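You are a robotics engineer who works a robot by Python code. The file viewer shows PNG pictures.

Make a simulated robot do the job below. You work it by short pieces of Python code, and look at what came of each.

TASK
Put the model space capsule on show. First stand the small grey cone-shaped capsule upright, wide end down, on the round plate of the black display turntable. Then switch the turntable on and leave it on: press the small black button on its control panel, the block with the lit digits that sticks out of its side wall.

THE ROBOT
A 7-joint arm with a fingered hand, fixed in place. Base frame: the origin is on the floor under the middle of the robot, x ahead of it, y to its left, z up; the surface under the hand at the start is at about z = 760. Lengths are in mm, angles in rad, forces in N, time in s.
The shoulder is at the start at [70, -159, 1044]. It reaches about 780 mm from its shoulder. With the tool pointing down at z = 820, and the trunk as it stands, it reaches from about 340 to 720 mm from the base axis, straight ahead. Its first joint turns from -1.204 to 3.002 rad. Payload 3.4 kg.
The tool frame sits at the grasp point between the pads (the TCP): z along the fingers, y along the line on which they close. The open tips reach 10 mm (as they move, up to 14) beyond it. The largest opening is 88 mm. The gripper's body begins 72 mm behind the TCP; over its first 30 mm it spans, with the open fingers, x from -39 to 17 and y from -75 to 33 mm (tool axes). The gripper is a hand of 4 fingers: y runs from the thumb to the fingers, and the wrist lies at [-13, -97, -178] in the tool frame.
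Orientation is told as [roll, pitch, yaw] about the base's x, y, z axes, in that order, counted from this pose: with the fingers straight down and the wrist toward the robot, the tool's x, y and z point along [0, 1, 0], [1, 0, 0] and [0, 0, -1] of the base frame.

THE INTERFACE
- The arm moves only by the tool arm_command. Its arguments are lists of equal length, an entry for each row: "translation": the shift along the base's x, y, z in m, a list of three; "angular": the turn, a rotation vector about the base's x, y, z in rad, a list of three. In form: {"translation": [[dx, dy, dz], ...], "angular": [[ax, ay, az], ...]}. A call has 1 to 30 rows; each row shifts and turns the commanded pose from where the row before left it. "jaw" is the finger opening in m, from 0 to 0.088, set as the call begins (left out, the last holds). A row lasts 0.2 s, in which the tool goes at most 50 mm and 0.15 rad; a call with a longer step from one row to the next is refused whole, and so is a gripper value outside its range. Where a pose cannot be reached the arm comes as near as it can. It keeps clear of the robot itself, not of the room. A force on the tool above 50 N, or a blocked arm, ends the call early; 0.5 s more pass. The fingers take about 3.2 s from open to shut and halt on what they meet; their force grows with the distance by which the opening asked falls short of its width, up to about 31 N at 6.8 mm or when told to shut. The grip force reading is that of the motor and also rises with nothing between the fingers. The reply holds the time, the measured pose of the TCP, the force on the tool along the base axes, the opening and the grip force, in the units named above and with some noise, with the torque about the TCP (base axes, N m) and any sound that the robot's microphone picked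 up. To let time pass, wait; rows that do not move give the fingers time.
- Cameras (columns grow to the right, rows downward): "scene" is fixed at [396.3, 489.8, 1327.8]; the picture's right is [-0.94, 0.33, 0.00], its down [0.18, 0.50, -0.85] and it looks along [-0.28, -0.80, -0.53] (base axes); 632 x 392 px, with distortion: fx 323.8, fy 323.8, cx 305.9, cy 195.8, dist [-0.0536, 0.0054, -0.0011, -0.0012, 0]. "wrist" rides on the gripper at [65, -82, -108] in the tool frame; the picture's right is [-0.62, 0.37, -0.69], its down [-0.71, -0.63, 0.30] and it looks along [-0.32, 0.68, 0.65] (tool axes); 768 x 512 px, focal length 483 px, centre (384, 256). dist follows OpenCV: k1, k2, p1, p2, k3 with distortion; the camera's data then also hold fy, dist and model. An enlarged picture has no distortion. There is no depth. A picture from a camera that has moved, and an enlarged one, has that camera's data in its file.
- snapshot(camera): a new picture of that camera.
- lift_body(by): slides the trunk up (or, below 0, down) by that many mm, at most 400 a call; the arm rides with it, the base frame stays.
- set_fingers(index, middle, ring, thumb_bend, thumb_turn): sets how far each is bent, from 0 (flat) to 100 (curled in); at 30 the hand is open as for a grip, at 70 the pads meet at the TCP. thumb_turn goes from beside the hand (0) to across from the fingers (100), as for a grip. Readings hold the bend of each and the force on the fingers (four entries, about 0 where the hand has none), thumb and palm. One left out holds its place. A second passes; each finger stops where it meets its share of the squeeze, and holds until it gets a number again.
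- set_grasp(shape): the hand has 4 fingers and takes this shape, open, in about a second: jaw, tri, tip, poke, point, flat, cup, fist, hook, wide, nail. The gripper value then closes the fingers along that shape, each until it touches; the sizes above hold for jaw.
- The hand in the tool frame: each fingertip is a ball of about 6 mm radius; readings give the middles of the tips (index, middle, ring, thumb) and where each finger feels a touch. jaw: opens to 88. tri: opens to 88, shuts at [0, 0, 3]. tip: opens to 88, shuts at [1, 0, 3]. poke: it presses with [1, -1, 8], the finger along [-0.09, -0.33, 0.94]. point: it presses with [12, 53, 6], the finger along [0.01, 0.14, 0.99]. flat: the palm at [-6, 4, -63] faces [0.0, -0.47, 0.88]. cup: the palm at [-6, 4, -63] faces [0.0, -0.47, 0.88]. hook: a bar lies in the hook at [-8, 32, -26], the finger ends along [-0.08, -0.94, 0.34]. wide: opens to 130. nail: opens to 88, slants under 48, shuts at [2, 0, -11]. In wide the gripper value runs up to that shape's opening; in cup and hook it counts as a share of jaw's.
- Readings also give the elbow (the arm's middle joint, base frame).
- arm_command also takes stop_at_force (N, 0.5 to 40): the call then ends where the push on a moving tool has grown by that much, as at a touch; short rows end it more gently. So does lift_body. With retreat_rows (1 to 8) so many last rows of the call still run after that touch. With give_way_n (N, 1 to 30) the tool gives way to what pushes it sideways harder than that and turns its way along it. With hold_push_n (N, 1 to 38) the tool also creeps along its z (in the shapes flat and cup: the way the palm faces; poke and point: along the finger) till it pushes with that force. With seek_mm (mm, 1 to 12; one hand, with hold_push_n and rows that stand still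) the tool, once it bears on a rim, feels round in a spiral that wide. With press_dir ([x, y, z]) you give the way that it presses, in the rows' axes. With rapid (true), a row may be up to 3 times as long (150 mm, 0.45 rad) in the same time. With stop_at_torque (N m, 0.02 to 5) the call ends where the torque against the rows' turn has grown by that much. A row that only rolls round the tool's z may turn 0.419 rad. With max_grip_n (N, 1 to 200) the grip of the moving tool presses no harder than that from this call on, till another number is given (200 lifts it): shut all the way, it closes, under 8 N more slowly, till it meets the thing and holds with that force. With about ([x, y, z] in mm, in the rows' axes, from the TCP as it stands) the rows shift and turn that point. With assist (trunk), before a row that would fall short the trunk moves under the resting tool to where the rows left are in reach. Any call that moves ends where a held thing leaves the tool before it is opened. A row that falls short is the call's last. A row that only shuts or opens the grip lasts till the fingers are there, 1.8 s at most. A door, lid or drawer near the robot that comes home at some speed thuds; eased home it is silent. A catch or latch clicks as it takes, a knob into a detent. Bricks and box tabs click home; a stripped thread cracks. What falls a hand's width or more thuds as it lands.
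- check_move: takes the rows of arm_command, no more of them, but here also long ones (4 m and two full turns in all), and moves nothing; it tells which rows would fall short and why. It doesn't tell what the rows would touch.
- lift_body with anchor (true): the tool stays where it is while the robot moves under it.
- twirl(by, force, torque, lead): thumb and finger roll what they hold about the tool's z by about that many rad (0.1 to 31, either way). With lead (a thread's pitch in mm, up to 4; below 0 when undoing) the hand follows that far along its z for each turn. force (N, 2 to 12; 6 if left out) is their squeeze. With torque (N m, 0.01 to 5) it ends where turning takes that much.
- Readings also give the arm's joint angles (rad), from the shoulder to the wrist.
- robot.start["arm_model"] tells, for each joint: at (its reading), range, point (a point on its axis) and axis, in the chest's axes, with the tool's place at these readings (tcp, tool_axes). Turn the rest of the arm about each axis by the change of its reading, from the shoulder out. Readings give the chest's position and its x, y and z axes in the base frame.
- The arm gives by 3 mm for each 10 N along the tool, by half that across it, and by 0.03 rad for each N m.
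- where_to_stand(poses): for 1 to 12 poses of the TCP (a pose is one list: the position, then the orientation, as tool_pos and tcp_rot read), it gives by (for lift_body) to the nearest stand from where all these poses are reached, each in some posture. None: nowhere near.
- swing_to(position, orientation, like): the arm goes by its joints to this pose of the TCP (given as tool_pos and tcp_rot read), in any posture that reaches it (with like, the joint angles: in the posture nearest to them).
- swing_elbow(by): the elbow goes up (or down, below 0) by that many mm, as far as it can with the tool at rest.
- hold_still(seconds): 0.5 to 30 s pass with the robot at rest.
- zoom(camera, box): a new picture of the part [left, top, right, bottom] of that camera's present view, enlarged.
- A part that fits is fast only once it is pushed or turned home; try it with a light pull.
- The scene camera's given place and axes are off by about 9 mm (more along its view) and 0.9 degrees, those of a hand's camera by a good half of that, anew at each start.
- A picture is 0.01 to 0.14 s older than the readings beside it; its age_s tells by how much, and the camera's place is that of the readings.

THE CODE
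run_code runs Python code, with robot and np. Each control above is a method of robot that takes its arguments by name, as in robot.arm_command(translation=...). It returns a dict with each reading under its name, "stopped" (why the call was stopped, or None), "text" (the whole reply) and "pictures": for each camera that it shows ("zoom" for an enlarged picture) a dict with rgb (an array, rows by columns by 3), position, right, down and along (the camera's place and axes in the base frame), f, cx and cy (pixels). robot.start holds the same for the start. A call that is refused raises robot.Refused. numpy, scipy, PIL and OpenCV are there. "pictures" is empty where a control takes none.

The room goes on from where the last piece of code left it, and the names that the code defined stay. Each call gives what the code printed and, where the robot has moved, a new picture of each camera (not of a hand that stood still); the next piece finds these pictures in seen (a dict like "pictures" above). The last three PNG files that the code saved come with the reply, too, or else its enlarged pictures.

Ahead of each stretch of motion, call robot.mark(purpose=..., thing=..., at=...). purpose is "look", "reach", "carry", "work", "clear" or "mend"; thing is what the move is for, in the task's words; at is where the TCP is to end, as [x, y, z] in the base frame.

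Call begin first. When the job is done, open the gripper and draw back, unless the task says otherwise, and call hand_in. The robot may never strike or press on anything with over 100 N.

Request:
begin()

```text
The code runs in /workdir/runs/start0.
t: 0.0
tool_pos: [542.8, -76.9, 1003.5]
tcp_rot: [0.003, 0.001, 0.0]
force: [0.2, 0.1, 0.0]
ft_torque: [0.0, 0.02, -0.03]
finger_gap: 87.8
finger_force: 0.1
shape: jaw
bend: [30.0, 30.0, 30.0, 30.0, 97.0]
finger forces: [0.0, 0.0, 0.0, 0.0, 0.0, 0.0]
fingertips: [[4.3, 49.1, 1.7], [-9.2, 50.3, 2.8], [-23.3, 50.0, -0.1], [-0.2, -49.3, 1.2]]
joint angles: [2.691, 0.326, 0.517, 1.77, -1.101, -0.688, 0.965]
elbow: [211.9, -234.8, 1273.3]
trunk travel left (down, up): [-667.0, 173.0]
chest position: [-0.5, 0.2, 1043.6]
chest axes: [[1.0, -0.0004, -0.0006], [0.0004, 1.0, 0.0009], [0.0006, -0.0009, 1.0]]
at 0 s; pictures: scene, wrist
```

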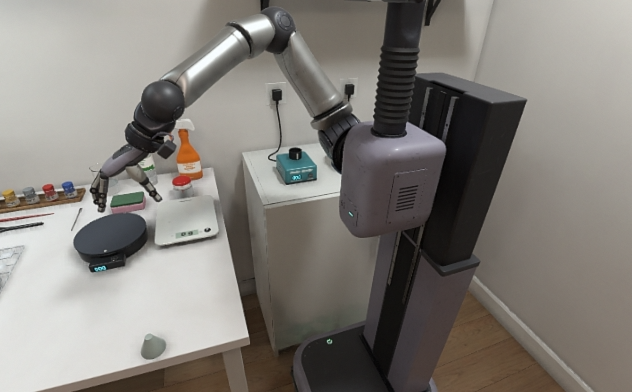

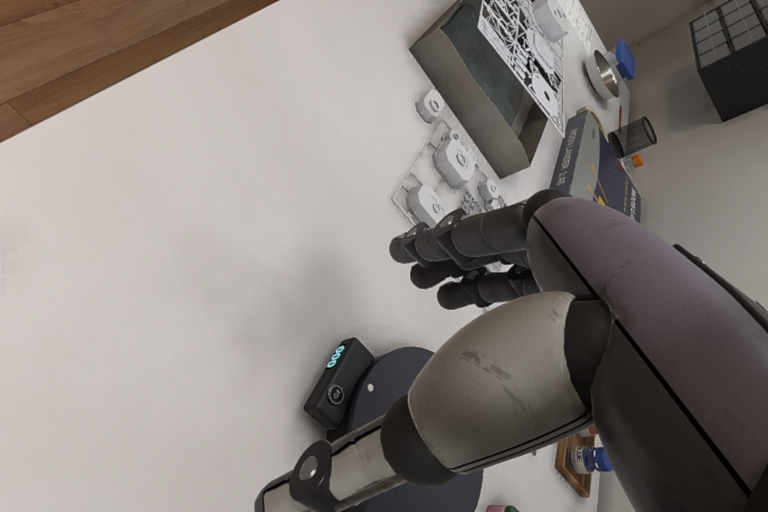

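```python
from PIL import Image
import cv2, json
print(robot.start.keys())
print(robot.start["arm_model"])
for k,p in robot.start["pictures"].items():
    print(k,{a:b for a,b in p.items() if a!='rgb'})
z1=robot.zoom(camera="scene",box=[122,318,186,372])
z2=robot.zoom(camera="scene",box=[60,200,165,285])
z3=robot.zoom(camera="wrist",box=[285,320,435,450])
for z in (z1,z2,z3):
    print({a:(b if a!='rgb' else b.shape) for a,b in z['pictures']['zoom'].items()})
```

```text
dict_keys(['stopped', 'text', 't', 'tool_pos', 'tcp_rot', 'force', 'ft_torque', 'finger_gap', 'finger_force', 'shape', 'bend', 'finger forces', 'fingertips', 'joint angles', 'elbow', 'trunk travel left (down, up)', 'chest position', 'chest axes', 'pictures', 'arm_model'])
{'at': [2.69095, 0.32568, 0.51732, 1.76907, -1.10165, -0.68818, 0.96447], 'range': [[-1.15192, 2.96706], [-0.40143, 2.56563], [-2.56563, 2.56563], [0.03491, 2.51327], [-2.86234, 2.86234], [-2.00713, 2.00713], [-3.00197, 3.00197]], 'point': [[69.4, -91.2, 0.4], [69.4, -157.9, 0.5], [104.0, -184.6, 72.1], [209.0, -233.8, 232.4], [295.8, -191.2, 217.6], [445.6, -87.5, 138.2], [478.7, -87.5, 94.3]], 'axis': [[0.0, -1.0, 0.0009], [0.9004, -0.0004, -0.435], [0.4121, -0.3192, 0.8534], [-0.3244, 0.8238, 0.4648], [0.7535, 0.5221, -0.3995], [0.6567, -0.5693, 0.4946], [0.6016, 0.0, -0.7988]], 'slides': [False, False, False, False, False, False, False], 'tcp': [542.4, -74.9, -39.6], 'tool_axes': [[-0.0005, 1.0, -0.0004], [1.0, 0.0005, -0.0003], [-0.0003, -0.0004, -1.0]]}
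scene {'position': array([ 396.3,  489.8, 1327.8]), 'right': array([-0.9424,  0.3346,  0.    ]), 'down': array([ 0.178 ,  0.5012, -0.8468]), 'along': array([-0.2834, -0.798 , -0.5319]), 'f': 323.8, 'cx': 305.9, 'cy': 195.8, 'fy': 323.8, 'dist': array([-0.0536,  0.0054, -0.0011, -0.0012,  0.    ]), 'model': 'radial', 'age_s': 0.028}
wrist {'position': array([ 460.7,  -12.3, 1112. ]), 'right': array([ 0.3691, -0.6214,  0.6911]), 'down': array([-0.6305, -0.7138, -0.3049]), 'along': array([ 0.6828, -0.3232, -0.6552]), 'f': 482.6, 'cx': 384.0, 'cy': 256.0, 'age_s': 0.041}
{'position': array([ 396.3,  489.8, 1327.8]), 'right': array([-0.9424,  0.3346,  0.    ]), 'down': array([ 0.178 ,  0.5012, -0.8468]), 'along': array([-0.2834, -0.798 , -0.5319]), 'f': 2160.7, 'cx': 1354.9, 'cy': -828.2, 'age_s': 0.028, 'rgb': (389, 632, 3)}
{'position': array([ 396.3,  489.8, 1327.8]), 'right': array([-0.9424,  0.3346,  0.    ]), 'down': array([ 0.178 ,  0.5012, -0.8468]), 'along': array([-0.2834, -0.798 , -0.5319]), 'f': 1428.7, 'cx': 1190.1, 'cy': -19.2, 'age_s': 0.028, 'rgb': (389, 632, 3)}
{'position': array([ 460.7,  -12.3, 1112. ]), 'right': array([ 0.3691, -0.6214,  0.6911]), 'down': array([-0.6305, -0.7138, -0.3049]), 'along': array([ 0.6828, -0.3232, -0.6552]), 'f': 1900.8, 'cx': 478.5, 'cy': -252.1, 'age_s': 0.041, 'rgb': (512, 768, 3)}
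at 0 s; pictures: 002_zoom.png, 003_zoom.png, 004_zoom.png
```

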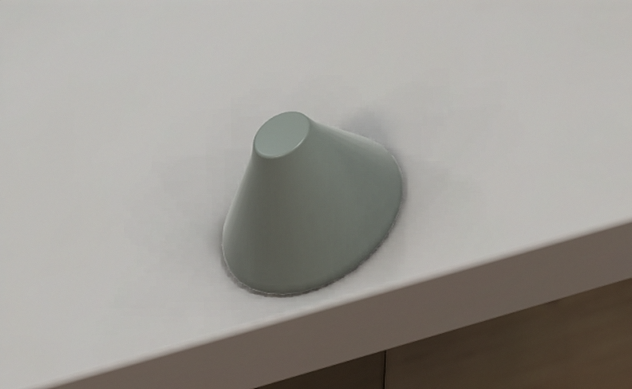

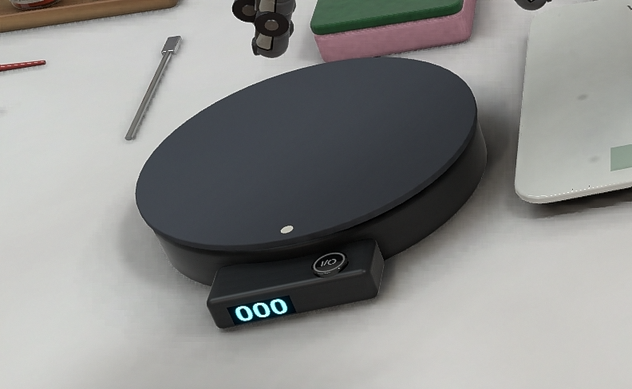

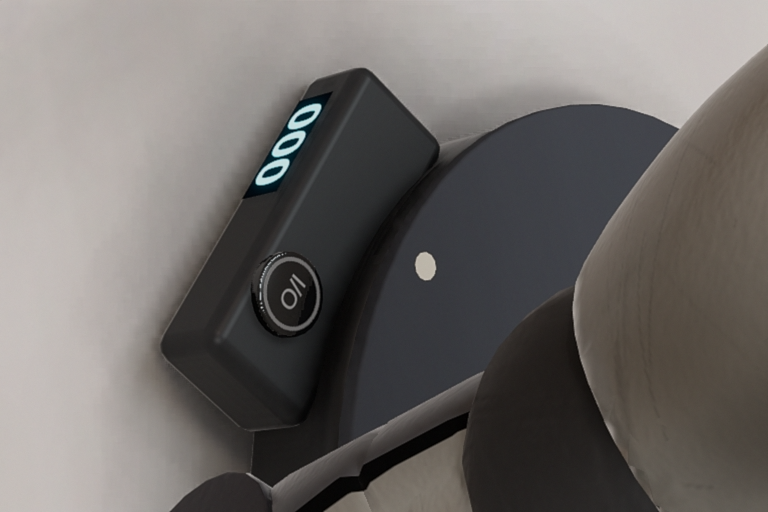

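```python
from scipy.spatial.transform import Rotation as Rot
from scipy.optimize import least_squares
np.set_printoptions(precision=3,suppress=True)
def ray(p,u,v):
    x=(u-p['cx'])/p['f']; y=(v-p['cy'])/p.get('fy',p['f'])
    if 'dist' in p:
        K=np.array([[p['f'],0,p['cx']],[0,p['fy'],p['cy']],[0,0,1]])
        x,y=cv2.undistortPoints(np.array([[[u,v]]],float),K,np.array(p['dist']))[0,0]
    d=p['along']+x*p['right']+y*p['down']
    return np.array(p['position']),d/np.linalg.norm(d)
def onz(p,u,v,z):
    o,d=ray(p,u,v); return o+d*(z-o[2])/d[2]
def proj(p,P):
    P=np.atleast_2d(P)-p['position']
    x=P@p['right']/(P@p['along']); y=P@p['down']/(P@p['along'])
    if 'dist' in p:
        k1,k2,p1,p2,k3=p['dist']; r2=x*x+y*y; s=1+k1*r2+k2*r2**2+k3*r2**3
        x,y=x*s+2*p1*x*y+p2*(r2+2*x*x), y*s+p1*(r2+2*y*y)+2*p2*x*y
    return np.c_[p['cx']+p['f']*x,p['cy']+p['f']*y]
def tri(rays):
    A=np.zeros((3,3));b=np.zeros(3)
    for o,d in rays:
        M=np.eye(3)-np.outer(d,d);A+=M;b+=M@o
    P=np.linalg.solve(A,b)
    return P,[np.linalg.norm(np.cross(P-o,d)) for o,d in rays]
Z1,Z2,Z3=[z['pictures']['zoom'] for z in (z1,z2,z3)]
print('button',tri([ray(Z2,329,263),ray(Z3,293,292)]))
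print('dot',tri([ray(Z2,287,229),ray(Z3,425,266)]))
print('digit mid',tri([ray(Z2,261,310),ray(Z3,289,144)]))
for z in (750,760,770):
    print(z,[onz(Z1,*q,z) for q in [(222,250),(402,185),(270,295),(345,270)]])
for z in (790,800,810): print(onz(Z1,282,135,z))
for n,z in (('Z1',Z1),('Z2',Z2)):
    Image.fromarray(z['rgb']).resize((1264,778),Image.LANCZOS).save(n+'.png')
```

```text
button (array([ 639.284, -191.948,  799.388]), [np.float64(1.225558694802312), np.float64(1.2255586948022965)])
dot (array([ 656.578, -208.46 ,  814.298]), [np.float64(0.6603443112879145), np.float64(0.6603443112876696)])
digit mid (array([ 673.171, -181.856,  785.733]), [np.float64(0.5954001220472434), np.float64(0.5954001220474494)])
750 [array([577.634,  51.914, 750.   ]), array([530.447,  47.865, 750.   ]), array([564.104,  70.48 , 750.   ]), array([544.935,  69.703, 750.   ])]
760 [array([574.496,  59.492, 760.   ]), array([528.125,  55.514, 760.   ]), array([561.2  ,  77.738, 760.   ]), array([542.362,  76.973, 760.   ])]
770 [array([571.358,  67.071, 770.   ]), array([525.803,  63.163, 770.   ]), array([558.296,  84.995, 770.   ]), array([539.79 ,  84.244, 770.   ])]
[552.367  51.748 790.   ]
[549.465  59.893 800.   ]
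[546.563  68.038 810.   ]
at 0 s; pictures: Z1.png, Z2.png
```

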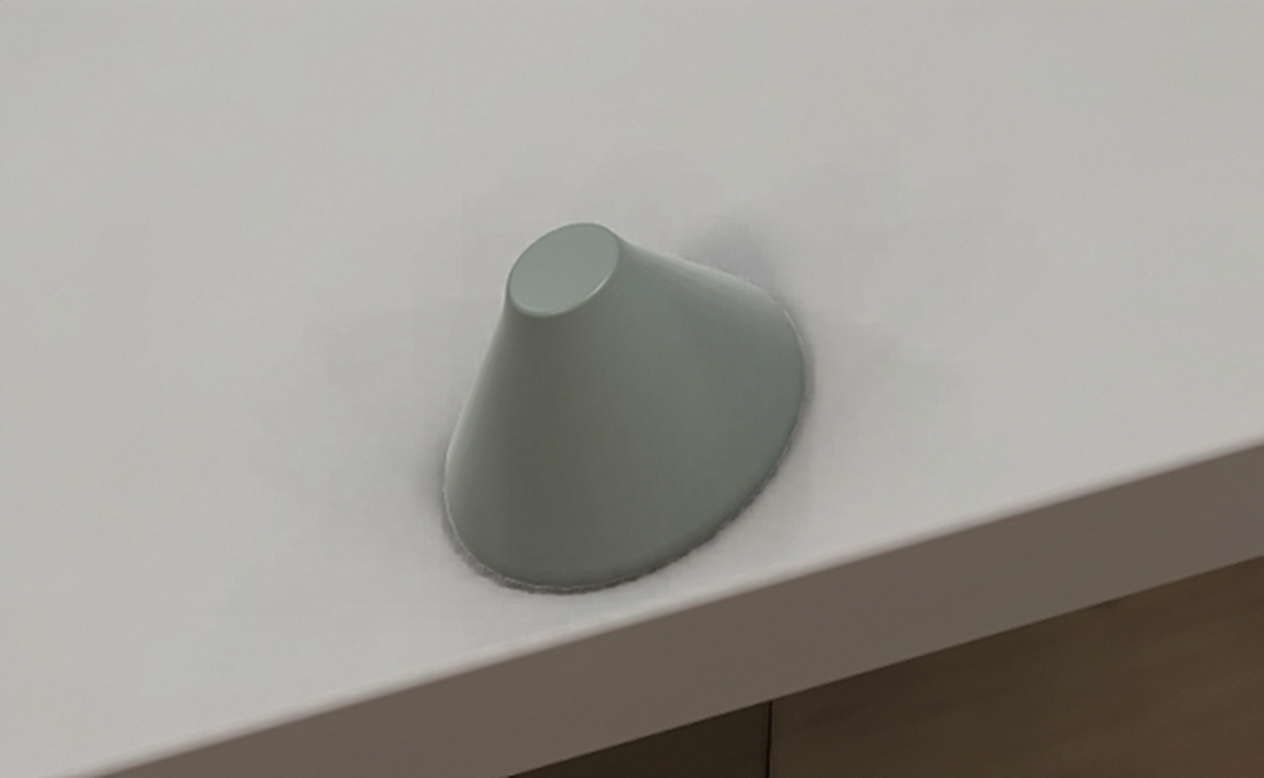

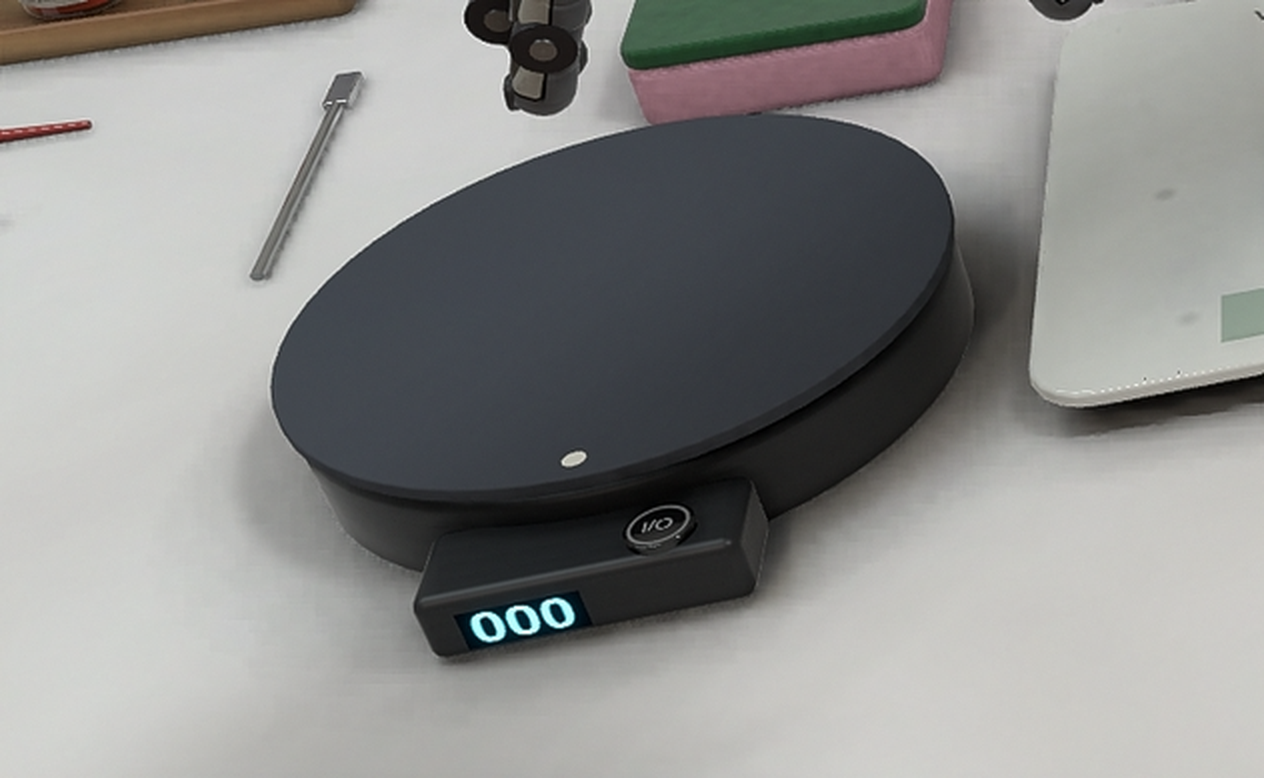

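```python
R0=np.array([[0,1,0],[1,0,0],[0,0,-1]],float).T
def toolR(rpy): return Rot.from_euler('xyz',rpy).as_matrix()@R0
def tips_world(r): return np.array(r['tool_pos'])+np.array(r['fingertips'])@toolR(r['tcp_rot']).T
def save(p,name,pts=None,s=2,lines=None):
    im=cv2.resize(p['rgb'],None,fx=s,fy=s,interpolation=cv2.INTER_CUBIC)
    if pts is not None:
        for u,v in proj(p,pts):
            cv2.circle(im,(int(round(u*s)),int(round(v*s))),2,(255,0,0),-1)
    Image.fromarray(im).save(name)
S=robot.start
Z4=robot.zoom(camera="scene",box=[70,130,190,220])['pictures']['zoom']
save(Z4,'a.png',tips_world(S))
save(S['pictures']['wrist'],'b.png',tips_world(S))
save(S['pictures']['scene'],'c.png',tips_world(S),s=2.5)
```

```text
at 0 s; pictures: a.png, b.png, c.png
```

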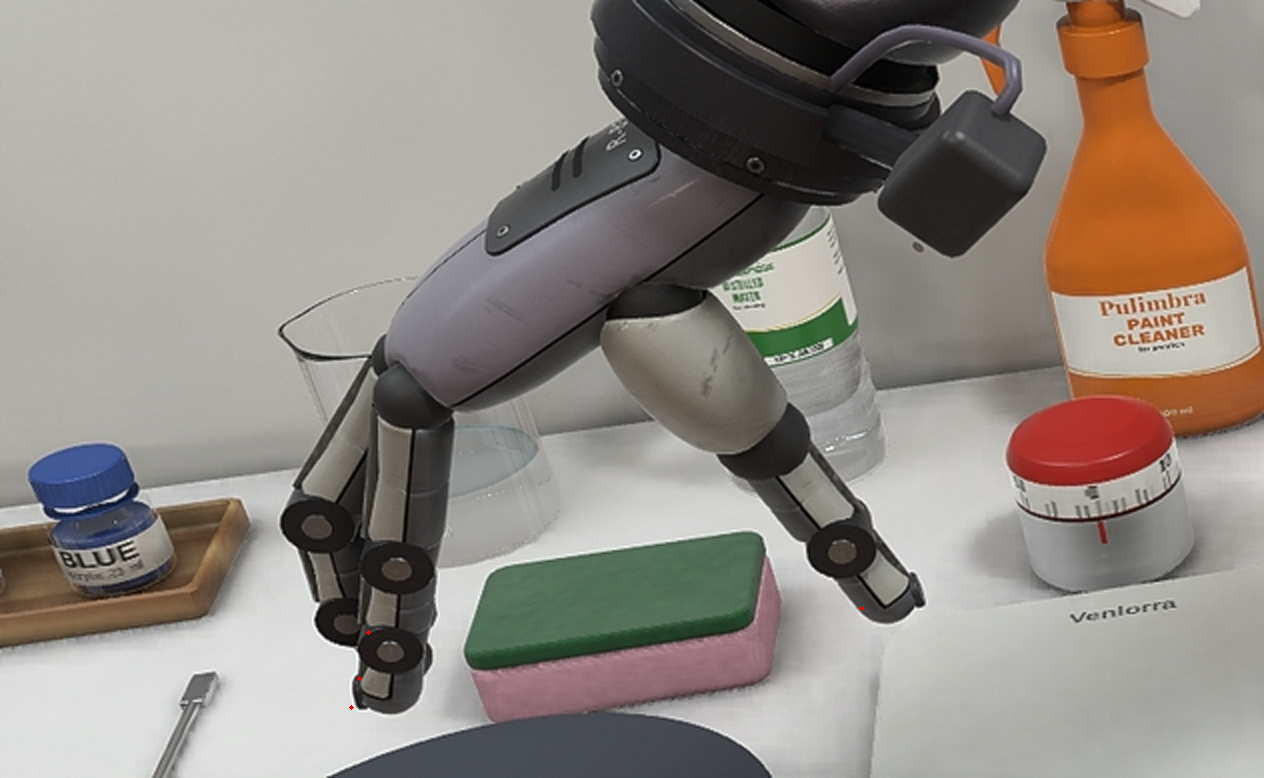

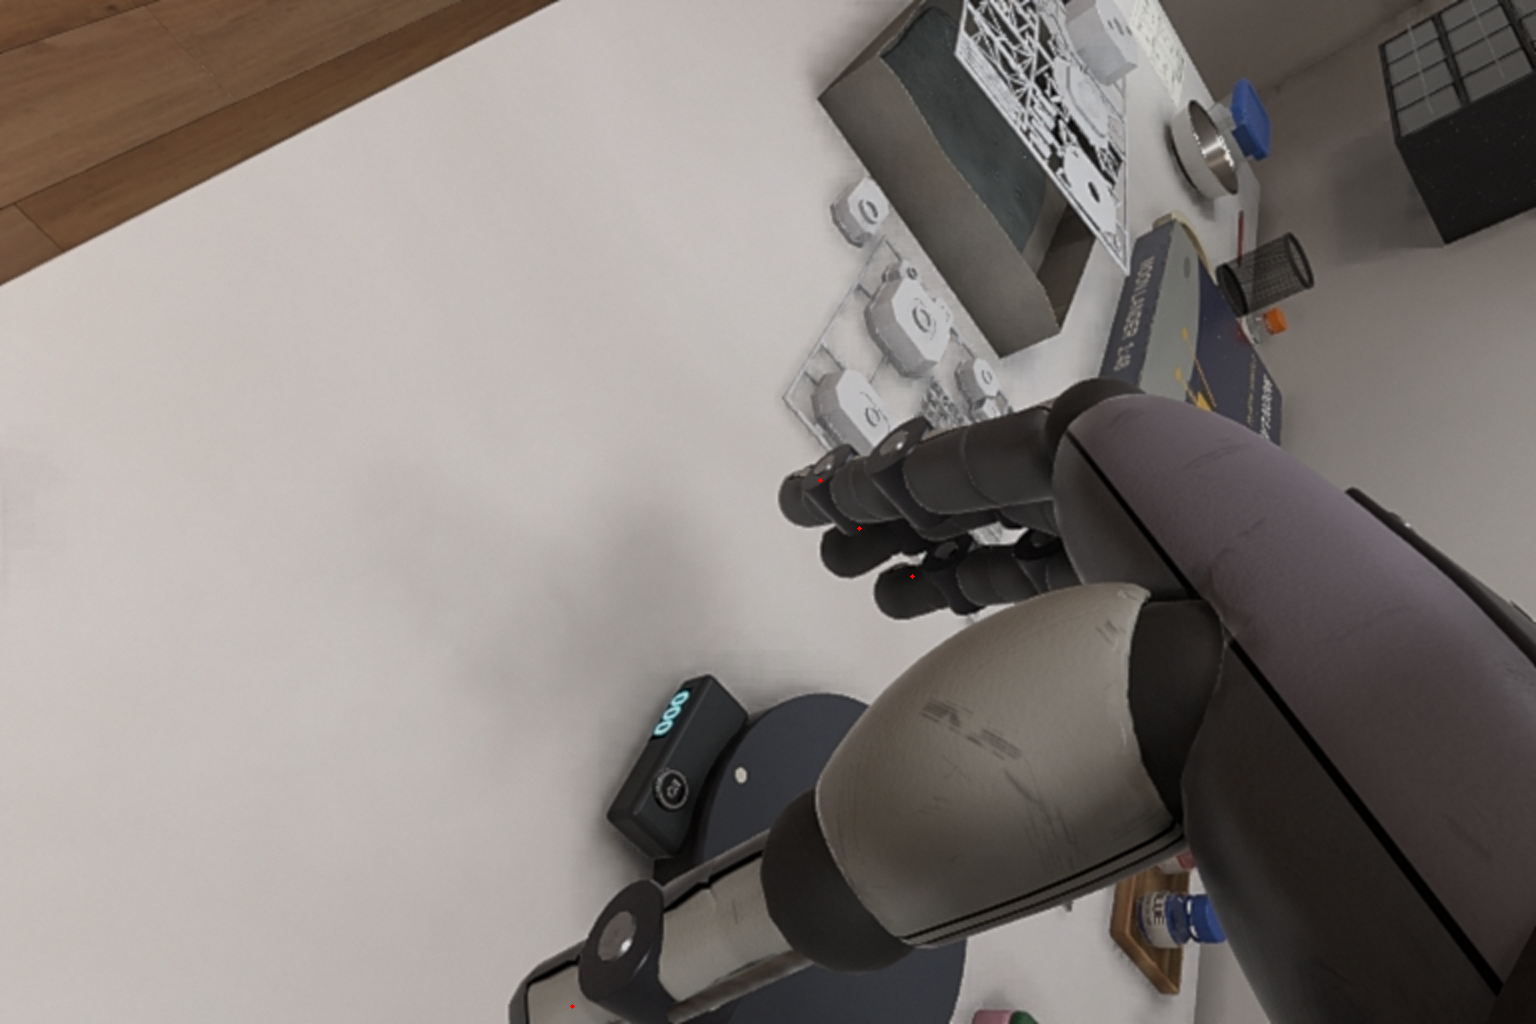

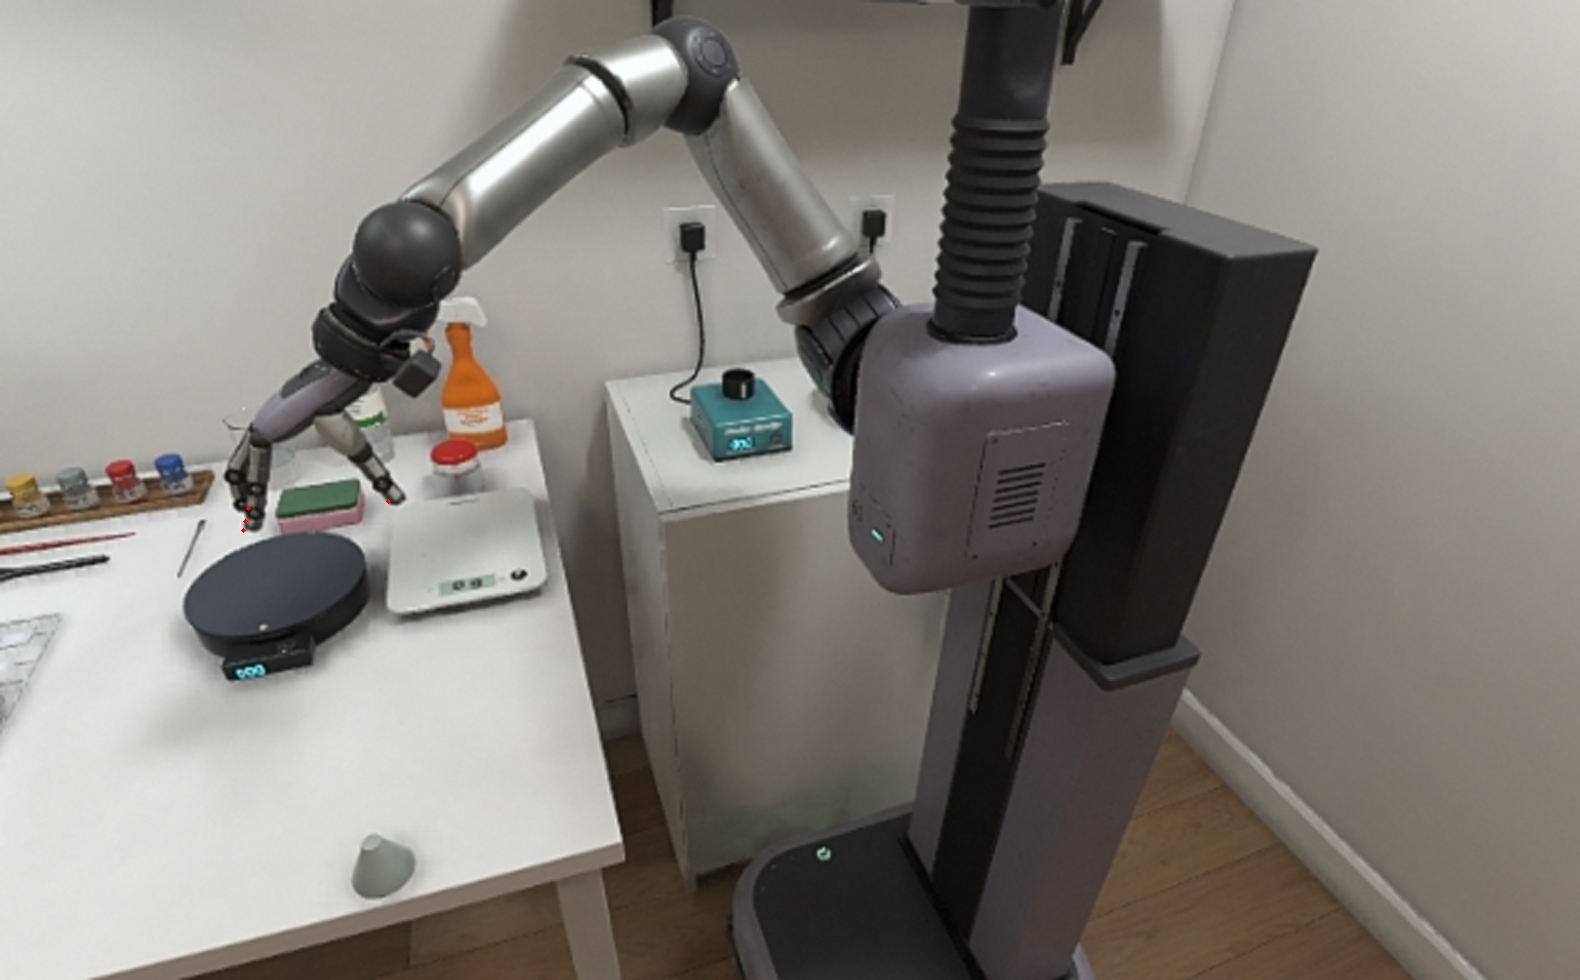

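```python
Z5=robot.zoom(camera="wrist",box=[370,200,520,320])['pictures']['zoom']
save(Z5,'a.png',tips_world(S),s=1.5)
Z6=robot.zoom(camera="scene",box=[78,242,138,282])['pictures']['zoom']
save(Z6,'b.png',s=2)
Z7=robot.zoom(camera="scene",box=[0,170,110,290])['pictures']['zoom']
save(Z7,'c.png',s=2)
```

```text
at 0 s; pictures: a.png, b.png, c.png
```

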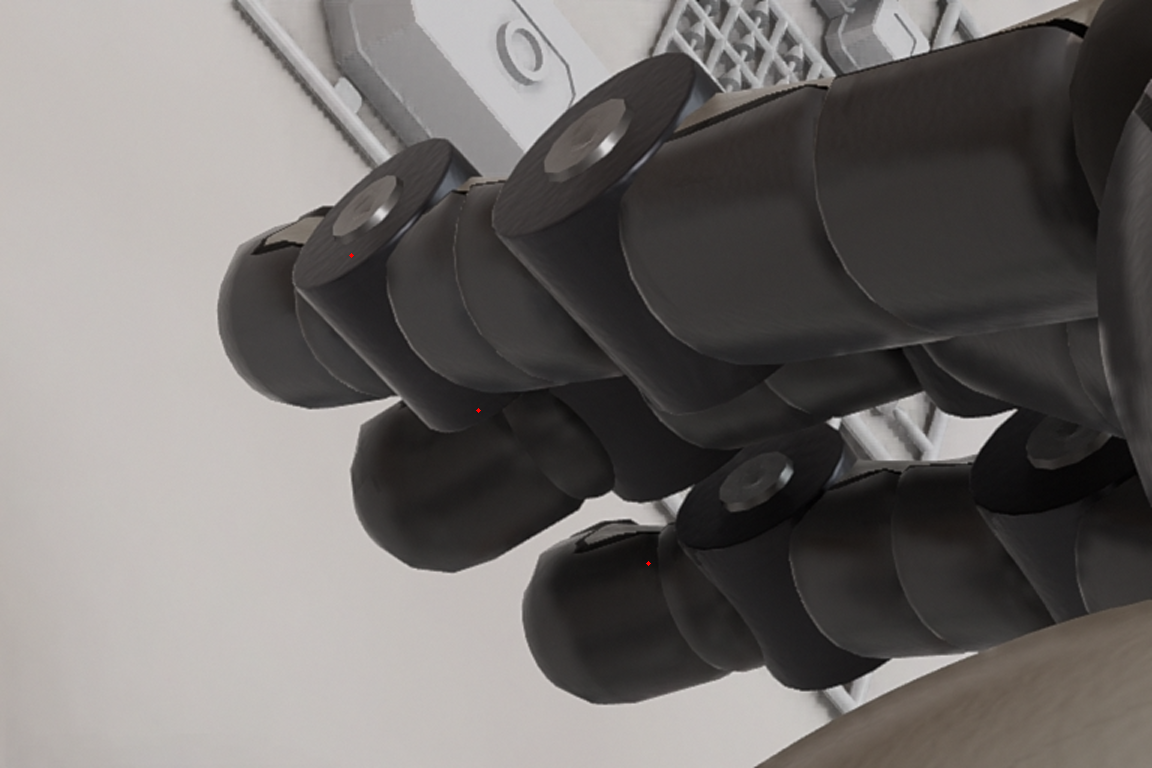

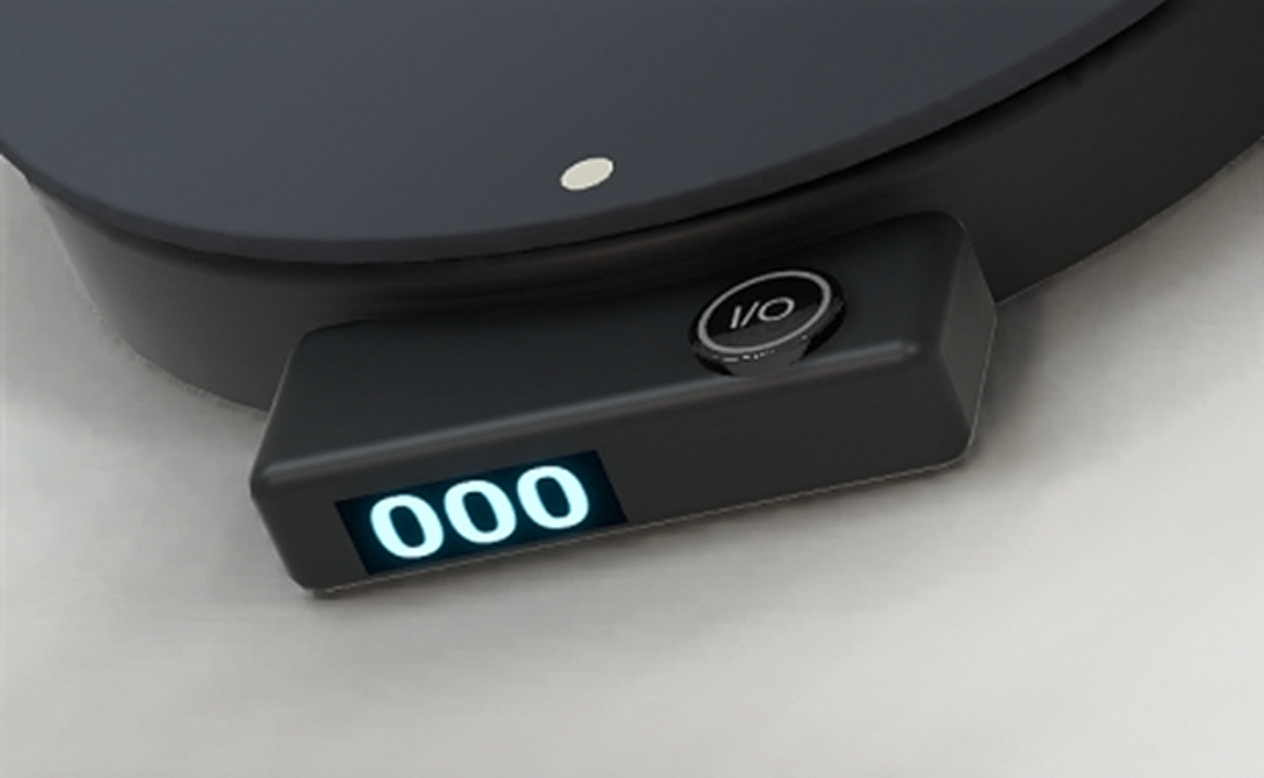

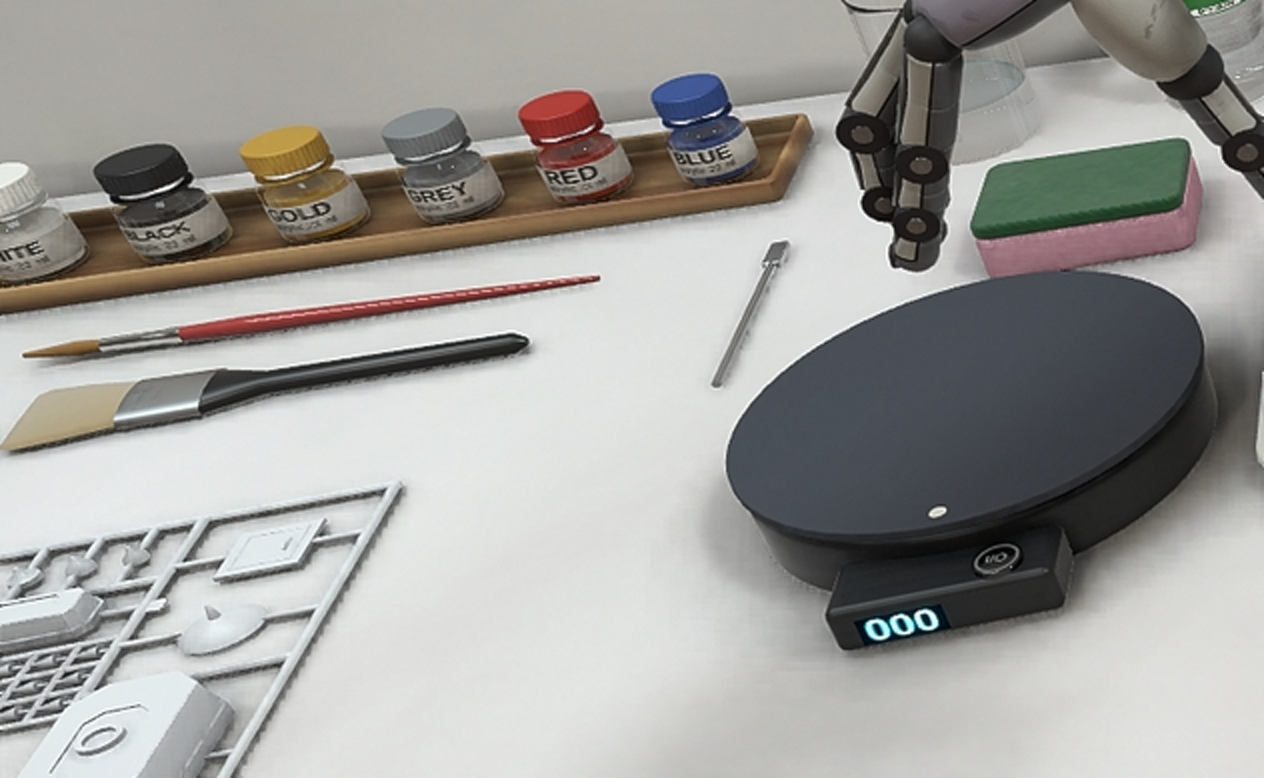

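```python
W0=S['pictures']['wrist']; C0=S['pictures']['scene']
def corr(p,e):
    B=np.c_[p['right'],p['down'],p['along']]
    q=dict(p); q['position']=p['position']+B@e[:3]
    B2=B@Rot.from_rotvec(e[3:]).as_matrix()
    q['right'],q['down'],q['along']=B2.T
    return q
tw=tips_world(S)
known=[('w',Z5,312/1.5,314/1.5,tw[0],.6),('w',Z5,441/1.5,483/1.5,tw[1],.6),('w',Z5,610/1.5,616/1.5,tw[2],.6),
       ('s',Z4,888/2,597/2,tw[3],1.2),('s',Z4,388/2,688/2,tw[0],1.2)]
obs={'button':[('s',Z6,763/2,314/2),('w',Z3,293,293)],
'dot':[('s',Z6,587/2,174/2),('w',Z3,425.5,266)],
'dig':[('s',Z6,480/2,512/2),('w',Z3,289,144)],
'dTL':[('s',Z6,335/2,500/2),('w',Z3,333,92)],
'dTR':[('s',Z6,597/2,450/2),('w',Z3,277,192)],
'j1':[('s',Z4,397/2,569/2),('w',Z5,584/1.5,137/1.5)],
'j2':[('s',Z4,391/2,651/2),('w',Z5,364/1.5,205/1.5)],
'j3':[('s',Z4,841/2,551/2),('w',W0,617/2,935/2)],
'tray1':[('s',Z7,806/2,116/2),('w',W0,1176/2,992/2)]}
def edgepts(p,cols,r0,r1,sign):
    g=cv2.GaussianBlur(p['rgb'].astype(float).mean(2),(3,3),0); out=[]
    for c in cols:
        a,b=int(r0(c)),int(r1(c)); a=max(a,0)
        d=sign*np.diff(g[a:b,c]); i=np.argmax(d); out.append((c+.5,a+i+1.0))
    return out
edge=[('w',W0,*q) for q in edgepts(W0,range(10,260,60),lambda c:143-c*.513-10,lambda c:143-c*.513+10,1)]
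edge+=[('s',C0,*q) for q in edgepts(C0,range(70,245,40),lambda c:392-(c-48)*.27-5,lambda c:392-(c-48)*.27+5,-1)]
print([e[2:] for e in edge])
ZT_SIG=4.;ZT0=760
def BA():
    global ES,EW,PT,ZT
    names=list(obs)
    x0=np.r_[np.zeros(12),[ZT0,90,0],np.concatenate([tri([ray(*o[1:4]) for o in obs[n]])[0] for n in names])]
    def res(x):
        E={'s':x[:6],'w':x[6:12]}; zt,ye,sl=x[12:15]
        r=list(x[:3]/[5,5,9])+list(x[3:6]/.01)+list(x[6:9]/[3,3,5])+list(x[9:12]/.006)+[(zt-ZT0)/ZT_SIG,sl/.05]
        for c,p,u,v,P,s in known:
            o,d=ray(corr(p,E[c]),u,v); r+=list(np.cross(P-o,d)/s)
        for i,n in enumerate(names):
            P=x[15+3*i:18+3*i]
            for c,p,u,v in obs[n]:
                o,d=ray(corr(p,E[c]),u,v); D=np.linalg.norm(P-o); r+=list(np.cross(P-o,d)/np.hypot(.4+(.0015*D if c=='w' else 0),D/p['f']))
        for c,p,u,v in edge:
            q=onz(corr(p,E[c]),u,v,zt); r.append((q[1]-ye-sl*(q[0]-600))/2.5)
        return np.array(r)
    s=least_squares(res,x0,x_scale='jac'); x=s.x
    sd=np.sqrt(np.diag(np.linalg.inv(s.jac.T@s.jac)))
    ES,EW,ZT=x[:6],x[6:12],x[12]; PT={n:x[15+3*i:18+3*i] for i,n in enumerate(names)}
    print('cost',s.cost,'ES',ES,'EW',EW,'table',x[12:15],sd[12:15])
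    for i,n in enumerate(names): print(n,PT[n],sd[15+3*i:18+3*i])
BA()
def circ(P):
    P=np.array(P)[:,:2]; s=least_squares(lambda x:np.linalg.norm(P-x[:2],axis=1)-x[2],np.r_[P.mean(0),20]); return s.x,np.std(s.fun)
base_px=[(445,495),(455,540),(490,575),(560,592),(630,578),(700,545),(760,488),(797,425),(805,370)]
top_px=[(508,290),(520,312),(545,316),(585,302),(612,274),(620,246),(605,227),(580,223),(545,235),(518,262)]
plate_px=[(272,385),(300,445),(370,482),(460,490),(600,470),(750,415),(870,340),(935,270),(953,210),(920,150),(840,119),(760,115),(640,128),(500,172),(380,240),(300,315)]
print('base',circ([onz(corr(Z1,ES),u/2,v/2,ZT) for u,v in base_px]))
for h in (30,35,40,45): print('top',h,circ([onz(corr(Z1,ES),u/2,v/2,ZT+h) for u,v in top_px]))
print('plate',circ([onz(corr(Z2,ES),u/2,v/2,PT['dot'][2]) for u,v in plate_px]))
print('panel foot',onz(corr(Z6,ES),320/2,592/2,ZT),onz(corr(Z6,ES),950/2,467/2,ZT))
```

```text
[(10.5, np.float64(138.0)), (70.5, np.float64(107.0)), (130.5, np.float64(76.0)), (190.5, np.float64(46.0)), (250.5, np.float64(15.0)), (70.5, np.float64(383.0)), (110.5, np.float64(373.0)), (150.5, np.float64(363.0)), (190.5, np.float64(352.0)), (230.5, np.float64(342.0))]
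cost 4.3395209433683934 ES [ 1.643  1.859 -5.088  0.001 -0.008 -0.007] EW [ 2.041 -3.745 -2.602 -0.    -0.     0.001] table [763.793  95.166  -0.005] [2.847 2.345 0.009]
button [ 650.04  -198.681  788.851] [2.293 3.175 3.632]
dot [ 669.112 -217.101  802.57 ] [2.511 3.497 3.701]
dig [ 684.354 -187.169  775.754] [2.513 3.055 3.683]
dTL [ 698.416 -187.076  782.454] [2.601 3.053 3.637]
dTR [ 669.422 -187.313  781.634] [2.387 3.02  3.606]
j1 [ 578.92   -63.192 1034.381] [1.297 1.157 1.15 ]
j2 [ 586.161  -64.72  1015.029] [1.295 1.155 1.224]
j3 [ 499.067  -67.534 1020.379] [1.102 1.709 1.726]
tray1 [ 807.226 -629.242  776.58 ] [13.014 27.561 14.693]
base (array([554.138,  65.547,  23.192]), np.float64(0.1118043276321734))
top 30 (array([555.406,  60.377,   6.992]), np.float64(0.09971017566747138))
top 35 (array([553.921,  64.441,   6.927]), np.float64(0.09877854680468172))
top 40 (array([552.437,  68.505,   6.862]), np.float64(0.09784691794187948))
top 45 (array([550.952,  72.569,   6.796]), np.float64(0.09691528907906516))
plate (array([ 668.418, -296.845,   87.55 ]), np.float64(0.6601286749801213))
panel foot [ 707.088 -192.735  763.793] [ 634.168 -191.174  763.793]
at 0 s; pictures: none, as the robot has not moved
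```

```python
from math import comb
cmdP=np.array(S['tool_pos'],float); cmdR=Rot.from_euler('xyz',[0,0,0])
def plan(ctrl,rpy=None,n=10,P0=None,Rs=None,ease=True):
    P0=cmdP if P0 is None else np.array(P0,float); Rs=cmdR if Rs is None else Rs
    C=np.array([P0]+[np.array(c,float) for c in ctrl]); k=len(C)-1
    u=np.linspace(0,1,400); B=sum(comb(k,i)*(u**i*(1-u)**(k-i))[:,None]*C[i] for i in range(k+1))
    L=np.r_[0,np.cumsum(np.linalg.norm(np.diff(B,axis=0),axis=1))]+u*1e-6
    t=np.linspace(0,1,n+1); s=(1-np.cos(np.pi*t))/2 if ease else t
    P=np.c_[[np.interp(s*L[-1],L,B[:,j]) for j in range(3)]].T
    R1=Rs if rpy is None else (rpy if isinstance(rpy,Rot) else Rot.from_euler('xyz',rpy))
    rv=(R1*Rs.inv()).as_rotvec()
    return dict(translation=(np.diff(P,axis=0)/1000).tolist(),angular=np.outer(np.diff(s),rv).tolist()),P[-1],R1
def go(ctrl,rpy=None,n=10,ease=True,**kw):
    global cmdP,cmdR,last
    rows,P,R=plan(ctrl,rpy,n,ease=ease)
    r=robot.arm_command(**rows,**kw); last=r
    cmdP,cmdR=P,R
    if r['stopped']: cmdP=np.array(r['tool_pos'],float)
    print(r['text']); return r
print(robot.where_to_stand(poses=[[554,67,850,0,0,0],[554,67,775,0,0,0],[668,-295,850,0,0,0],[668,-295,812,0,0,0],[650,-199,795,0,0,0]])['text'])
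rows,_,_=plan([[554,67,960],[554,67,835]],n=10)
print(robot.check_move(**rows)['text'])
```

```text
by: -100.0
every row is in reach
fingertips at the last pose, as now bent (base frame): [[603.0, 73.0, 834.0], [604.0, 59.0, 833.0], [604.0, 45.0, 836.0], [504.0, 68.0, 835.0]]
at 0 s; pictures: scene, wrist
```

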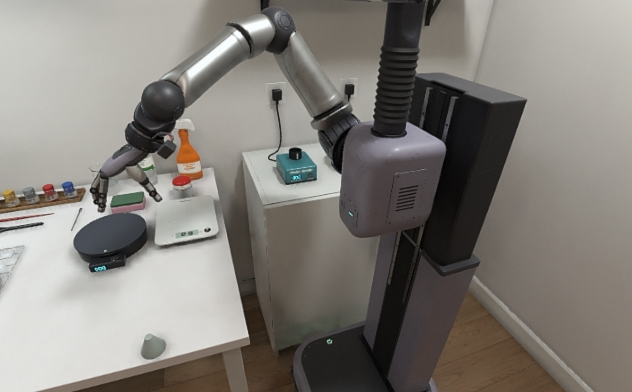

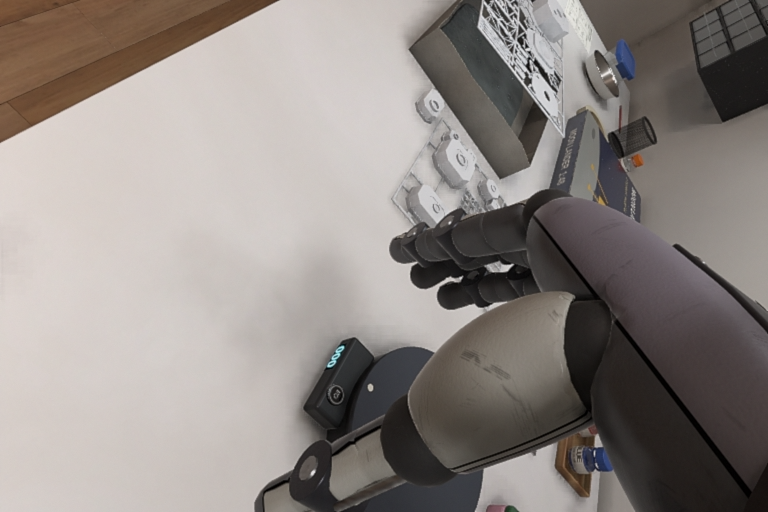

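```python
def chk(poses):
    P=cmdP;R=cmdR;T=[];A=[]
    for p in poses:
        R1=Rot.from_euler('xyz',p[3:]); T.append(((np.array(p[:3])-P)/1000).tolist()); A.append((R1*R.inv()).as_rotvec().tolist()); P=np.array(p[:3],float);R=R1
    print(robot.check_move(translation=T,angular=A)['text'])
route=[[554,67,850,0,0,0],[554,67,775,0,0,0],[554,67,850,0,0,0],[668,-295,850,0,0,0],[668,-295,812,0,0,0],[668,-295,880,0,0,0],[650,-199,850,0,0,0],[650,-199,790,0,0,0]]
chk(route)
for p in route: print(p,robot.where_to_stand(poses=[p])['text'])
```

```text
every row is in reach
fingertips at the last pose, as now bent (base frame): [[699.0, -193.0, 789.0], [700.0, -207.0, 788.0], [700.0, -221.0, 791.0], [600.0, -198.0, 790.0]]
[554, 67, 850, 0, 0, 0] by: 0.0
[554, 67, 775, 0, 0, 0] by: -100.0
[554, 67, 850, 0, 0, 0] by: 0.0
[668, -295, 850, 0, 0, 0] by: 0.0
[668, -295, 812, 0, 0, 0] by: 0.0
[668, -295, 880, 0, 0, 0] by: 0.0
[650, -199, 850, 0, 0, 0] by: 0.0
[650, -199, 790, 0, 0, 0] by: -100.0
at 0 s; pictures: scene, wrist
```

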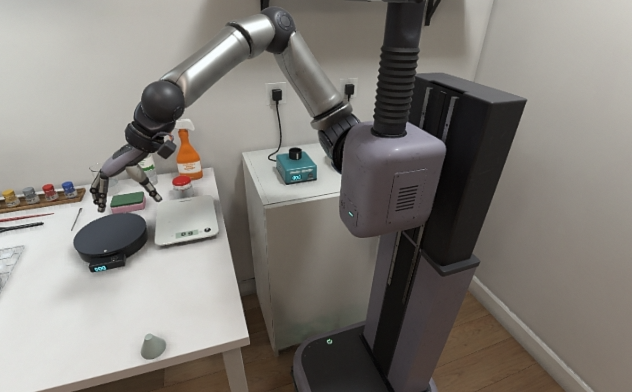

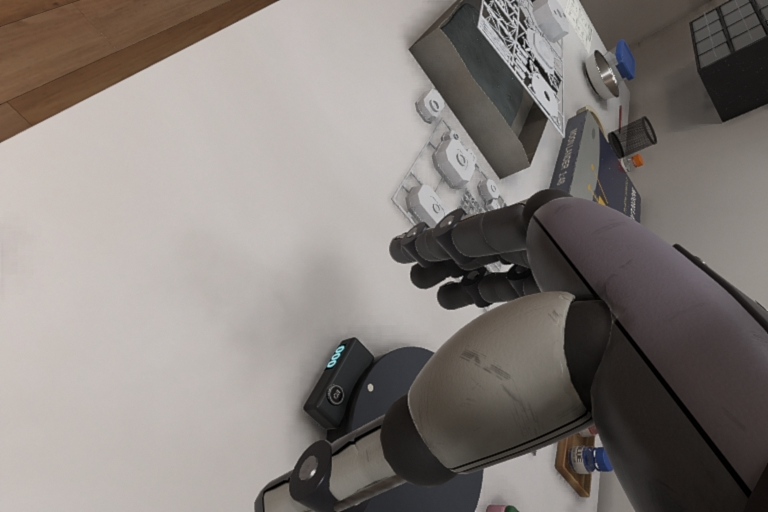

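```python
robot.mark(purpose="reach",thing="grey cone-shaped capsule",at=[554,68,830])
robot.set_grasp(shape="tri")
r1=go([[554,68,950],[554,68,830]],n=10,jaw=0.066)
W1=robot.snapshot(camera="wrist")['pictures']['wrist']
u,v=proj(corr(W1,EW),[554,66,778])[0]
Z8=robot.zoom(camera="wrist",box=[int(u-135),int(v-90),int(u+135),int(v+90)])['pictures']['zoom']
Z9=robot.zoom(camera="scene",box=[85,270,205,370])['pictures']['zoom']
save(corr(Z8,EW),'a.png',[[554.1,65.5,ZT],[553.7,65.5,ZT+36]],s=1.5)
save(corr(Z9,ES),'b.png',tips_world(r1))
```

```text
t: 4.2
tool_pos: [553.7, 68.2, 831.1]
tcp_rot: [0.003, 0.001, 0.0]
force: [0.3, 0.2, -0.9]
ft_torque: [-0.01, 0.01, -0.01]
finger_gap: 65.1
finger_force: 0.0
shape: tri
bend: [40.0, 40.0, 95.0, 41.0, 99.0]
finger forces: [0.0, 0.1, 0.1, 0.1, 0.0, 0.0]
fingertips: [[7.1, 39.4, 2.5], [-6.4, 39.6, 3.4], [-20.9, -5.9, -46.3], [0.0, -40.1, 2.0]]
joint angles: [2.299, -0.227, 0.487, 1.578, -1.407, -0.473, 1.655]
elbow: [286.5, -84.6, 1205.0]
joints allow a turn about the tool's z of: [0.349, -0.524]
trunk travel left (down, up): [-667.0, 173.0]
chest position: [0.8, -1.5, 1044.2]
chest axes: [[1.0, 0.0, -0.0007], [0.0, 1.0, 0.0003], [0.0007, -0.0003, 1.0]]
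at 4 s; pictures: scene, wrist, a.png, b.png
```

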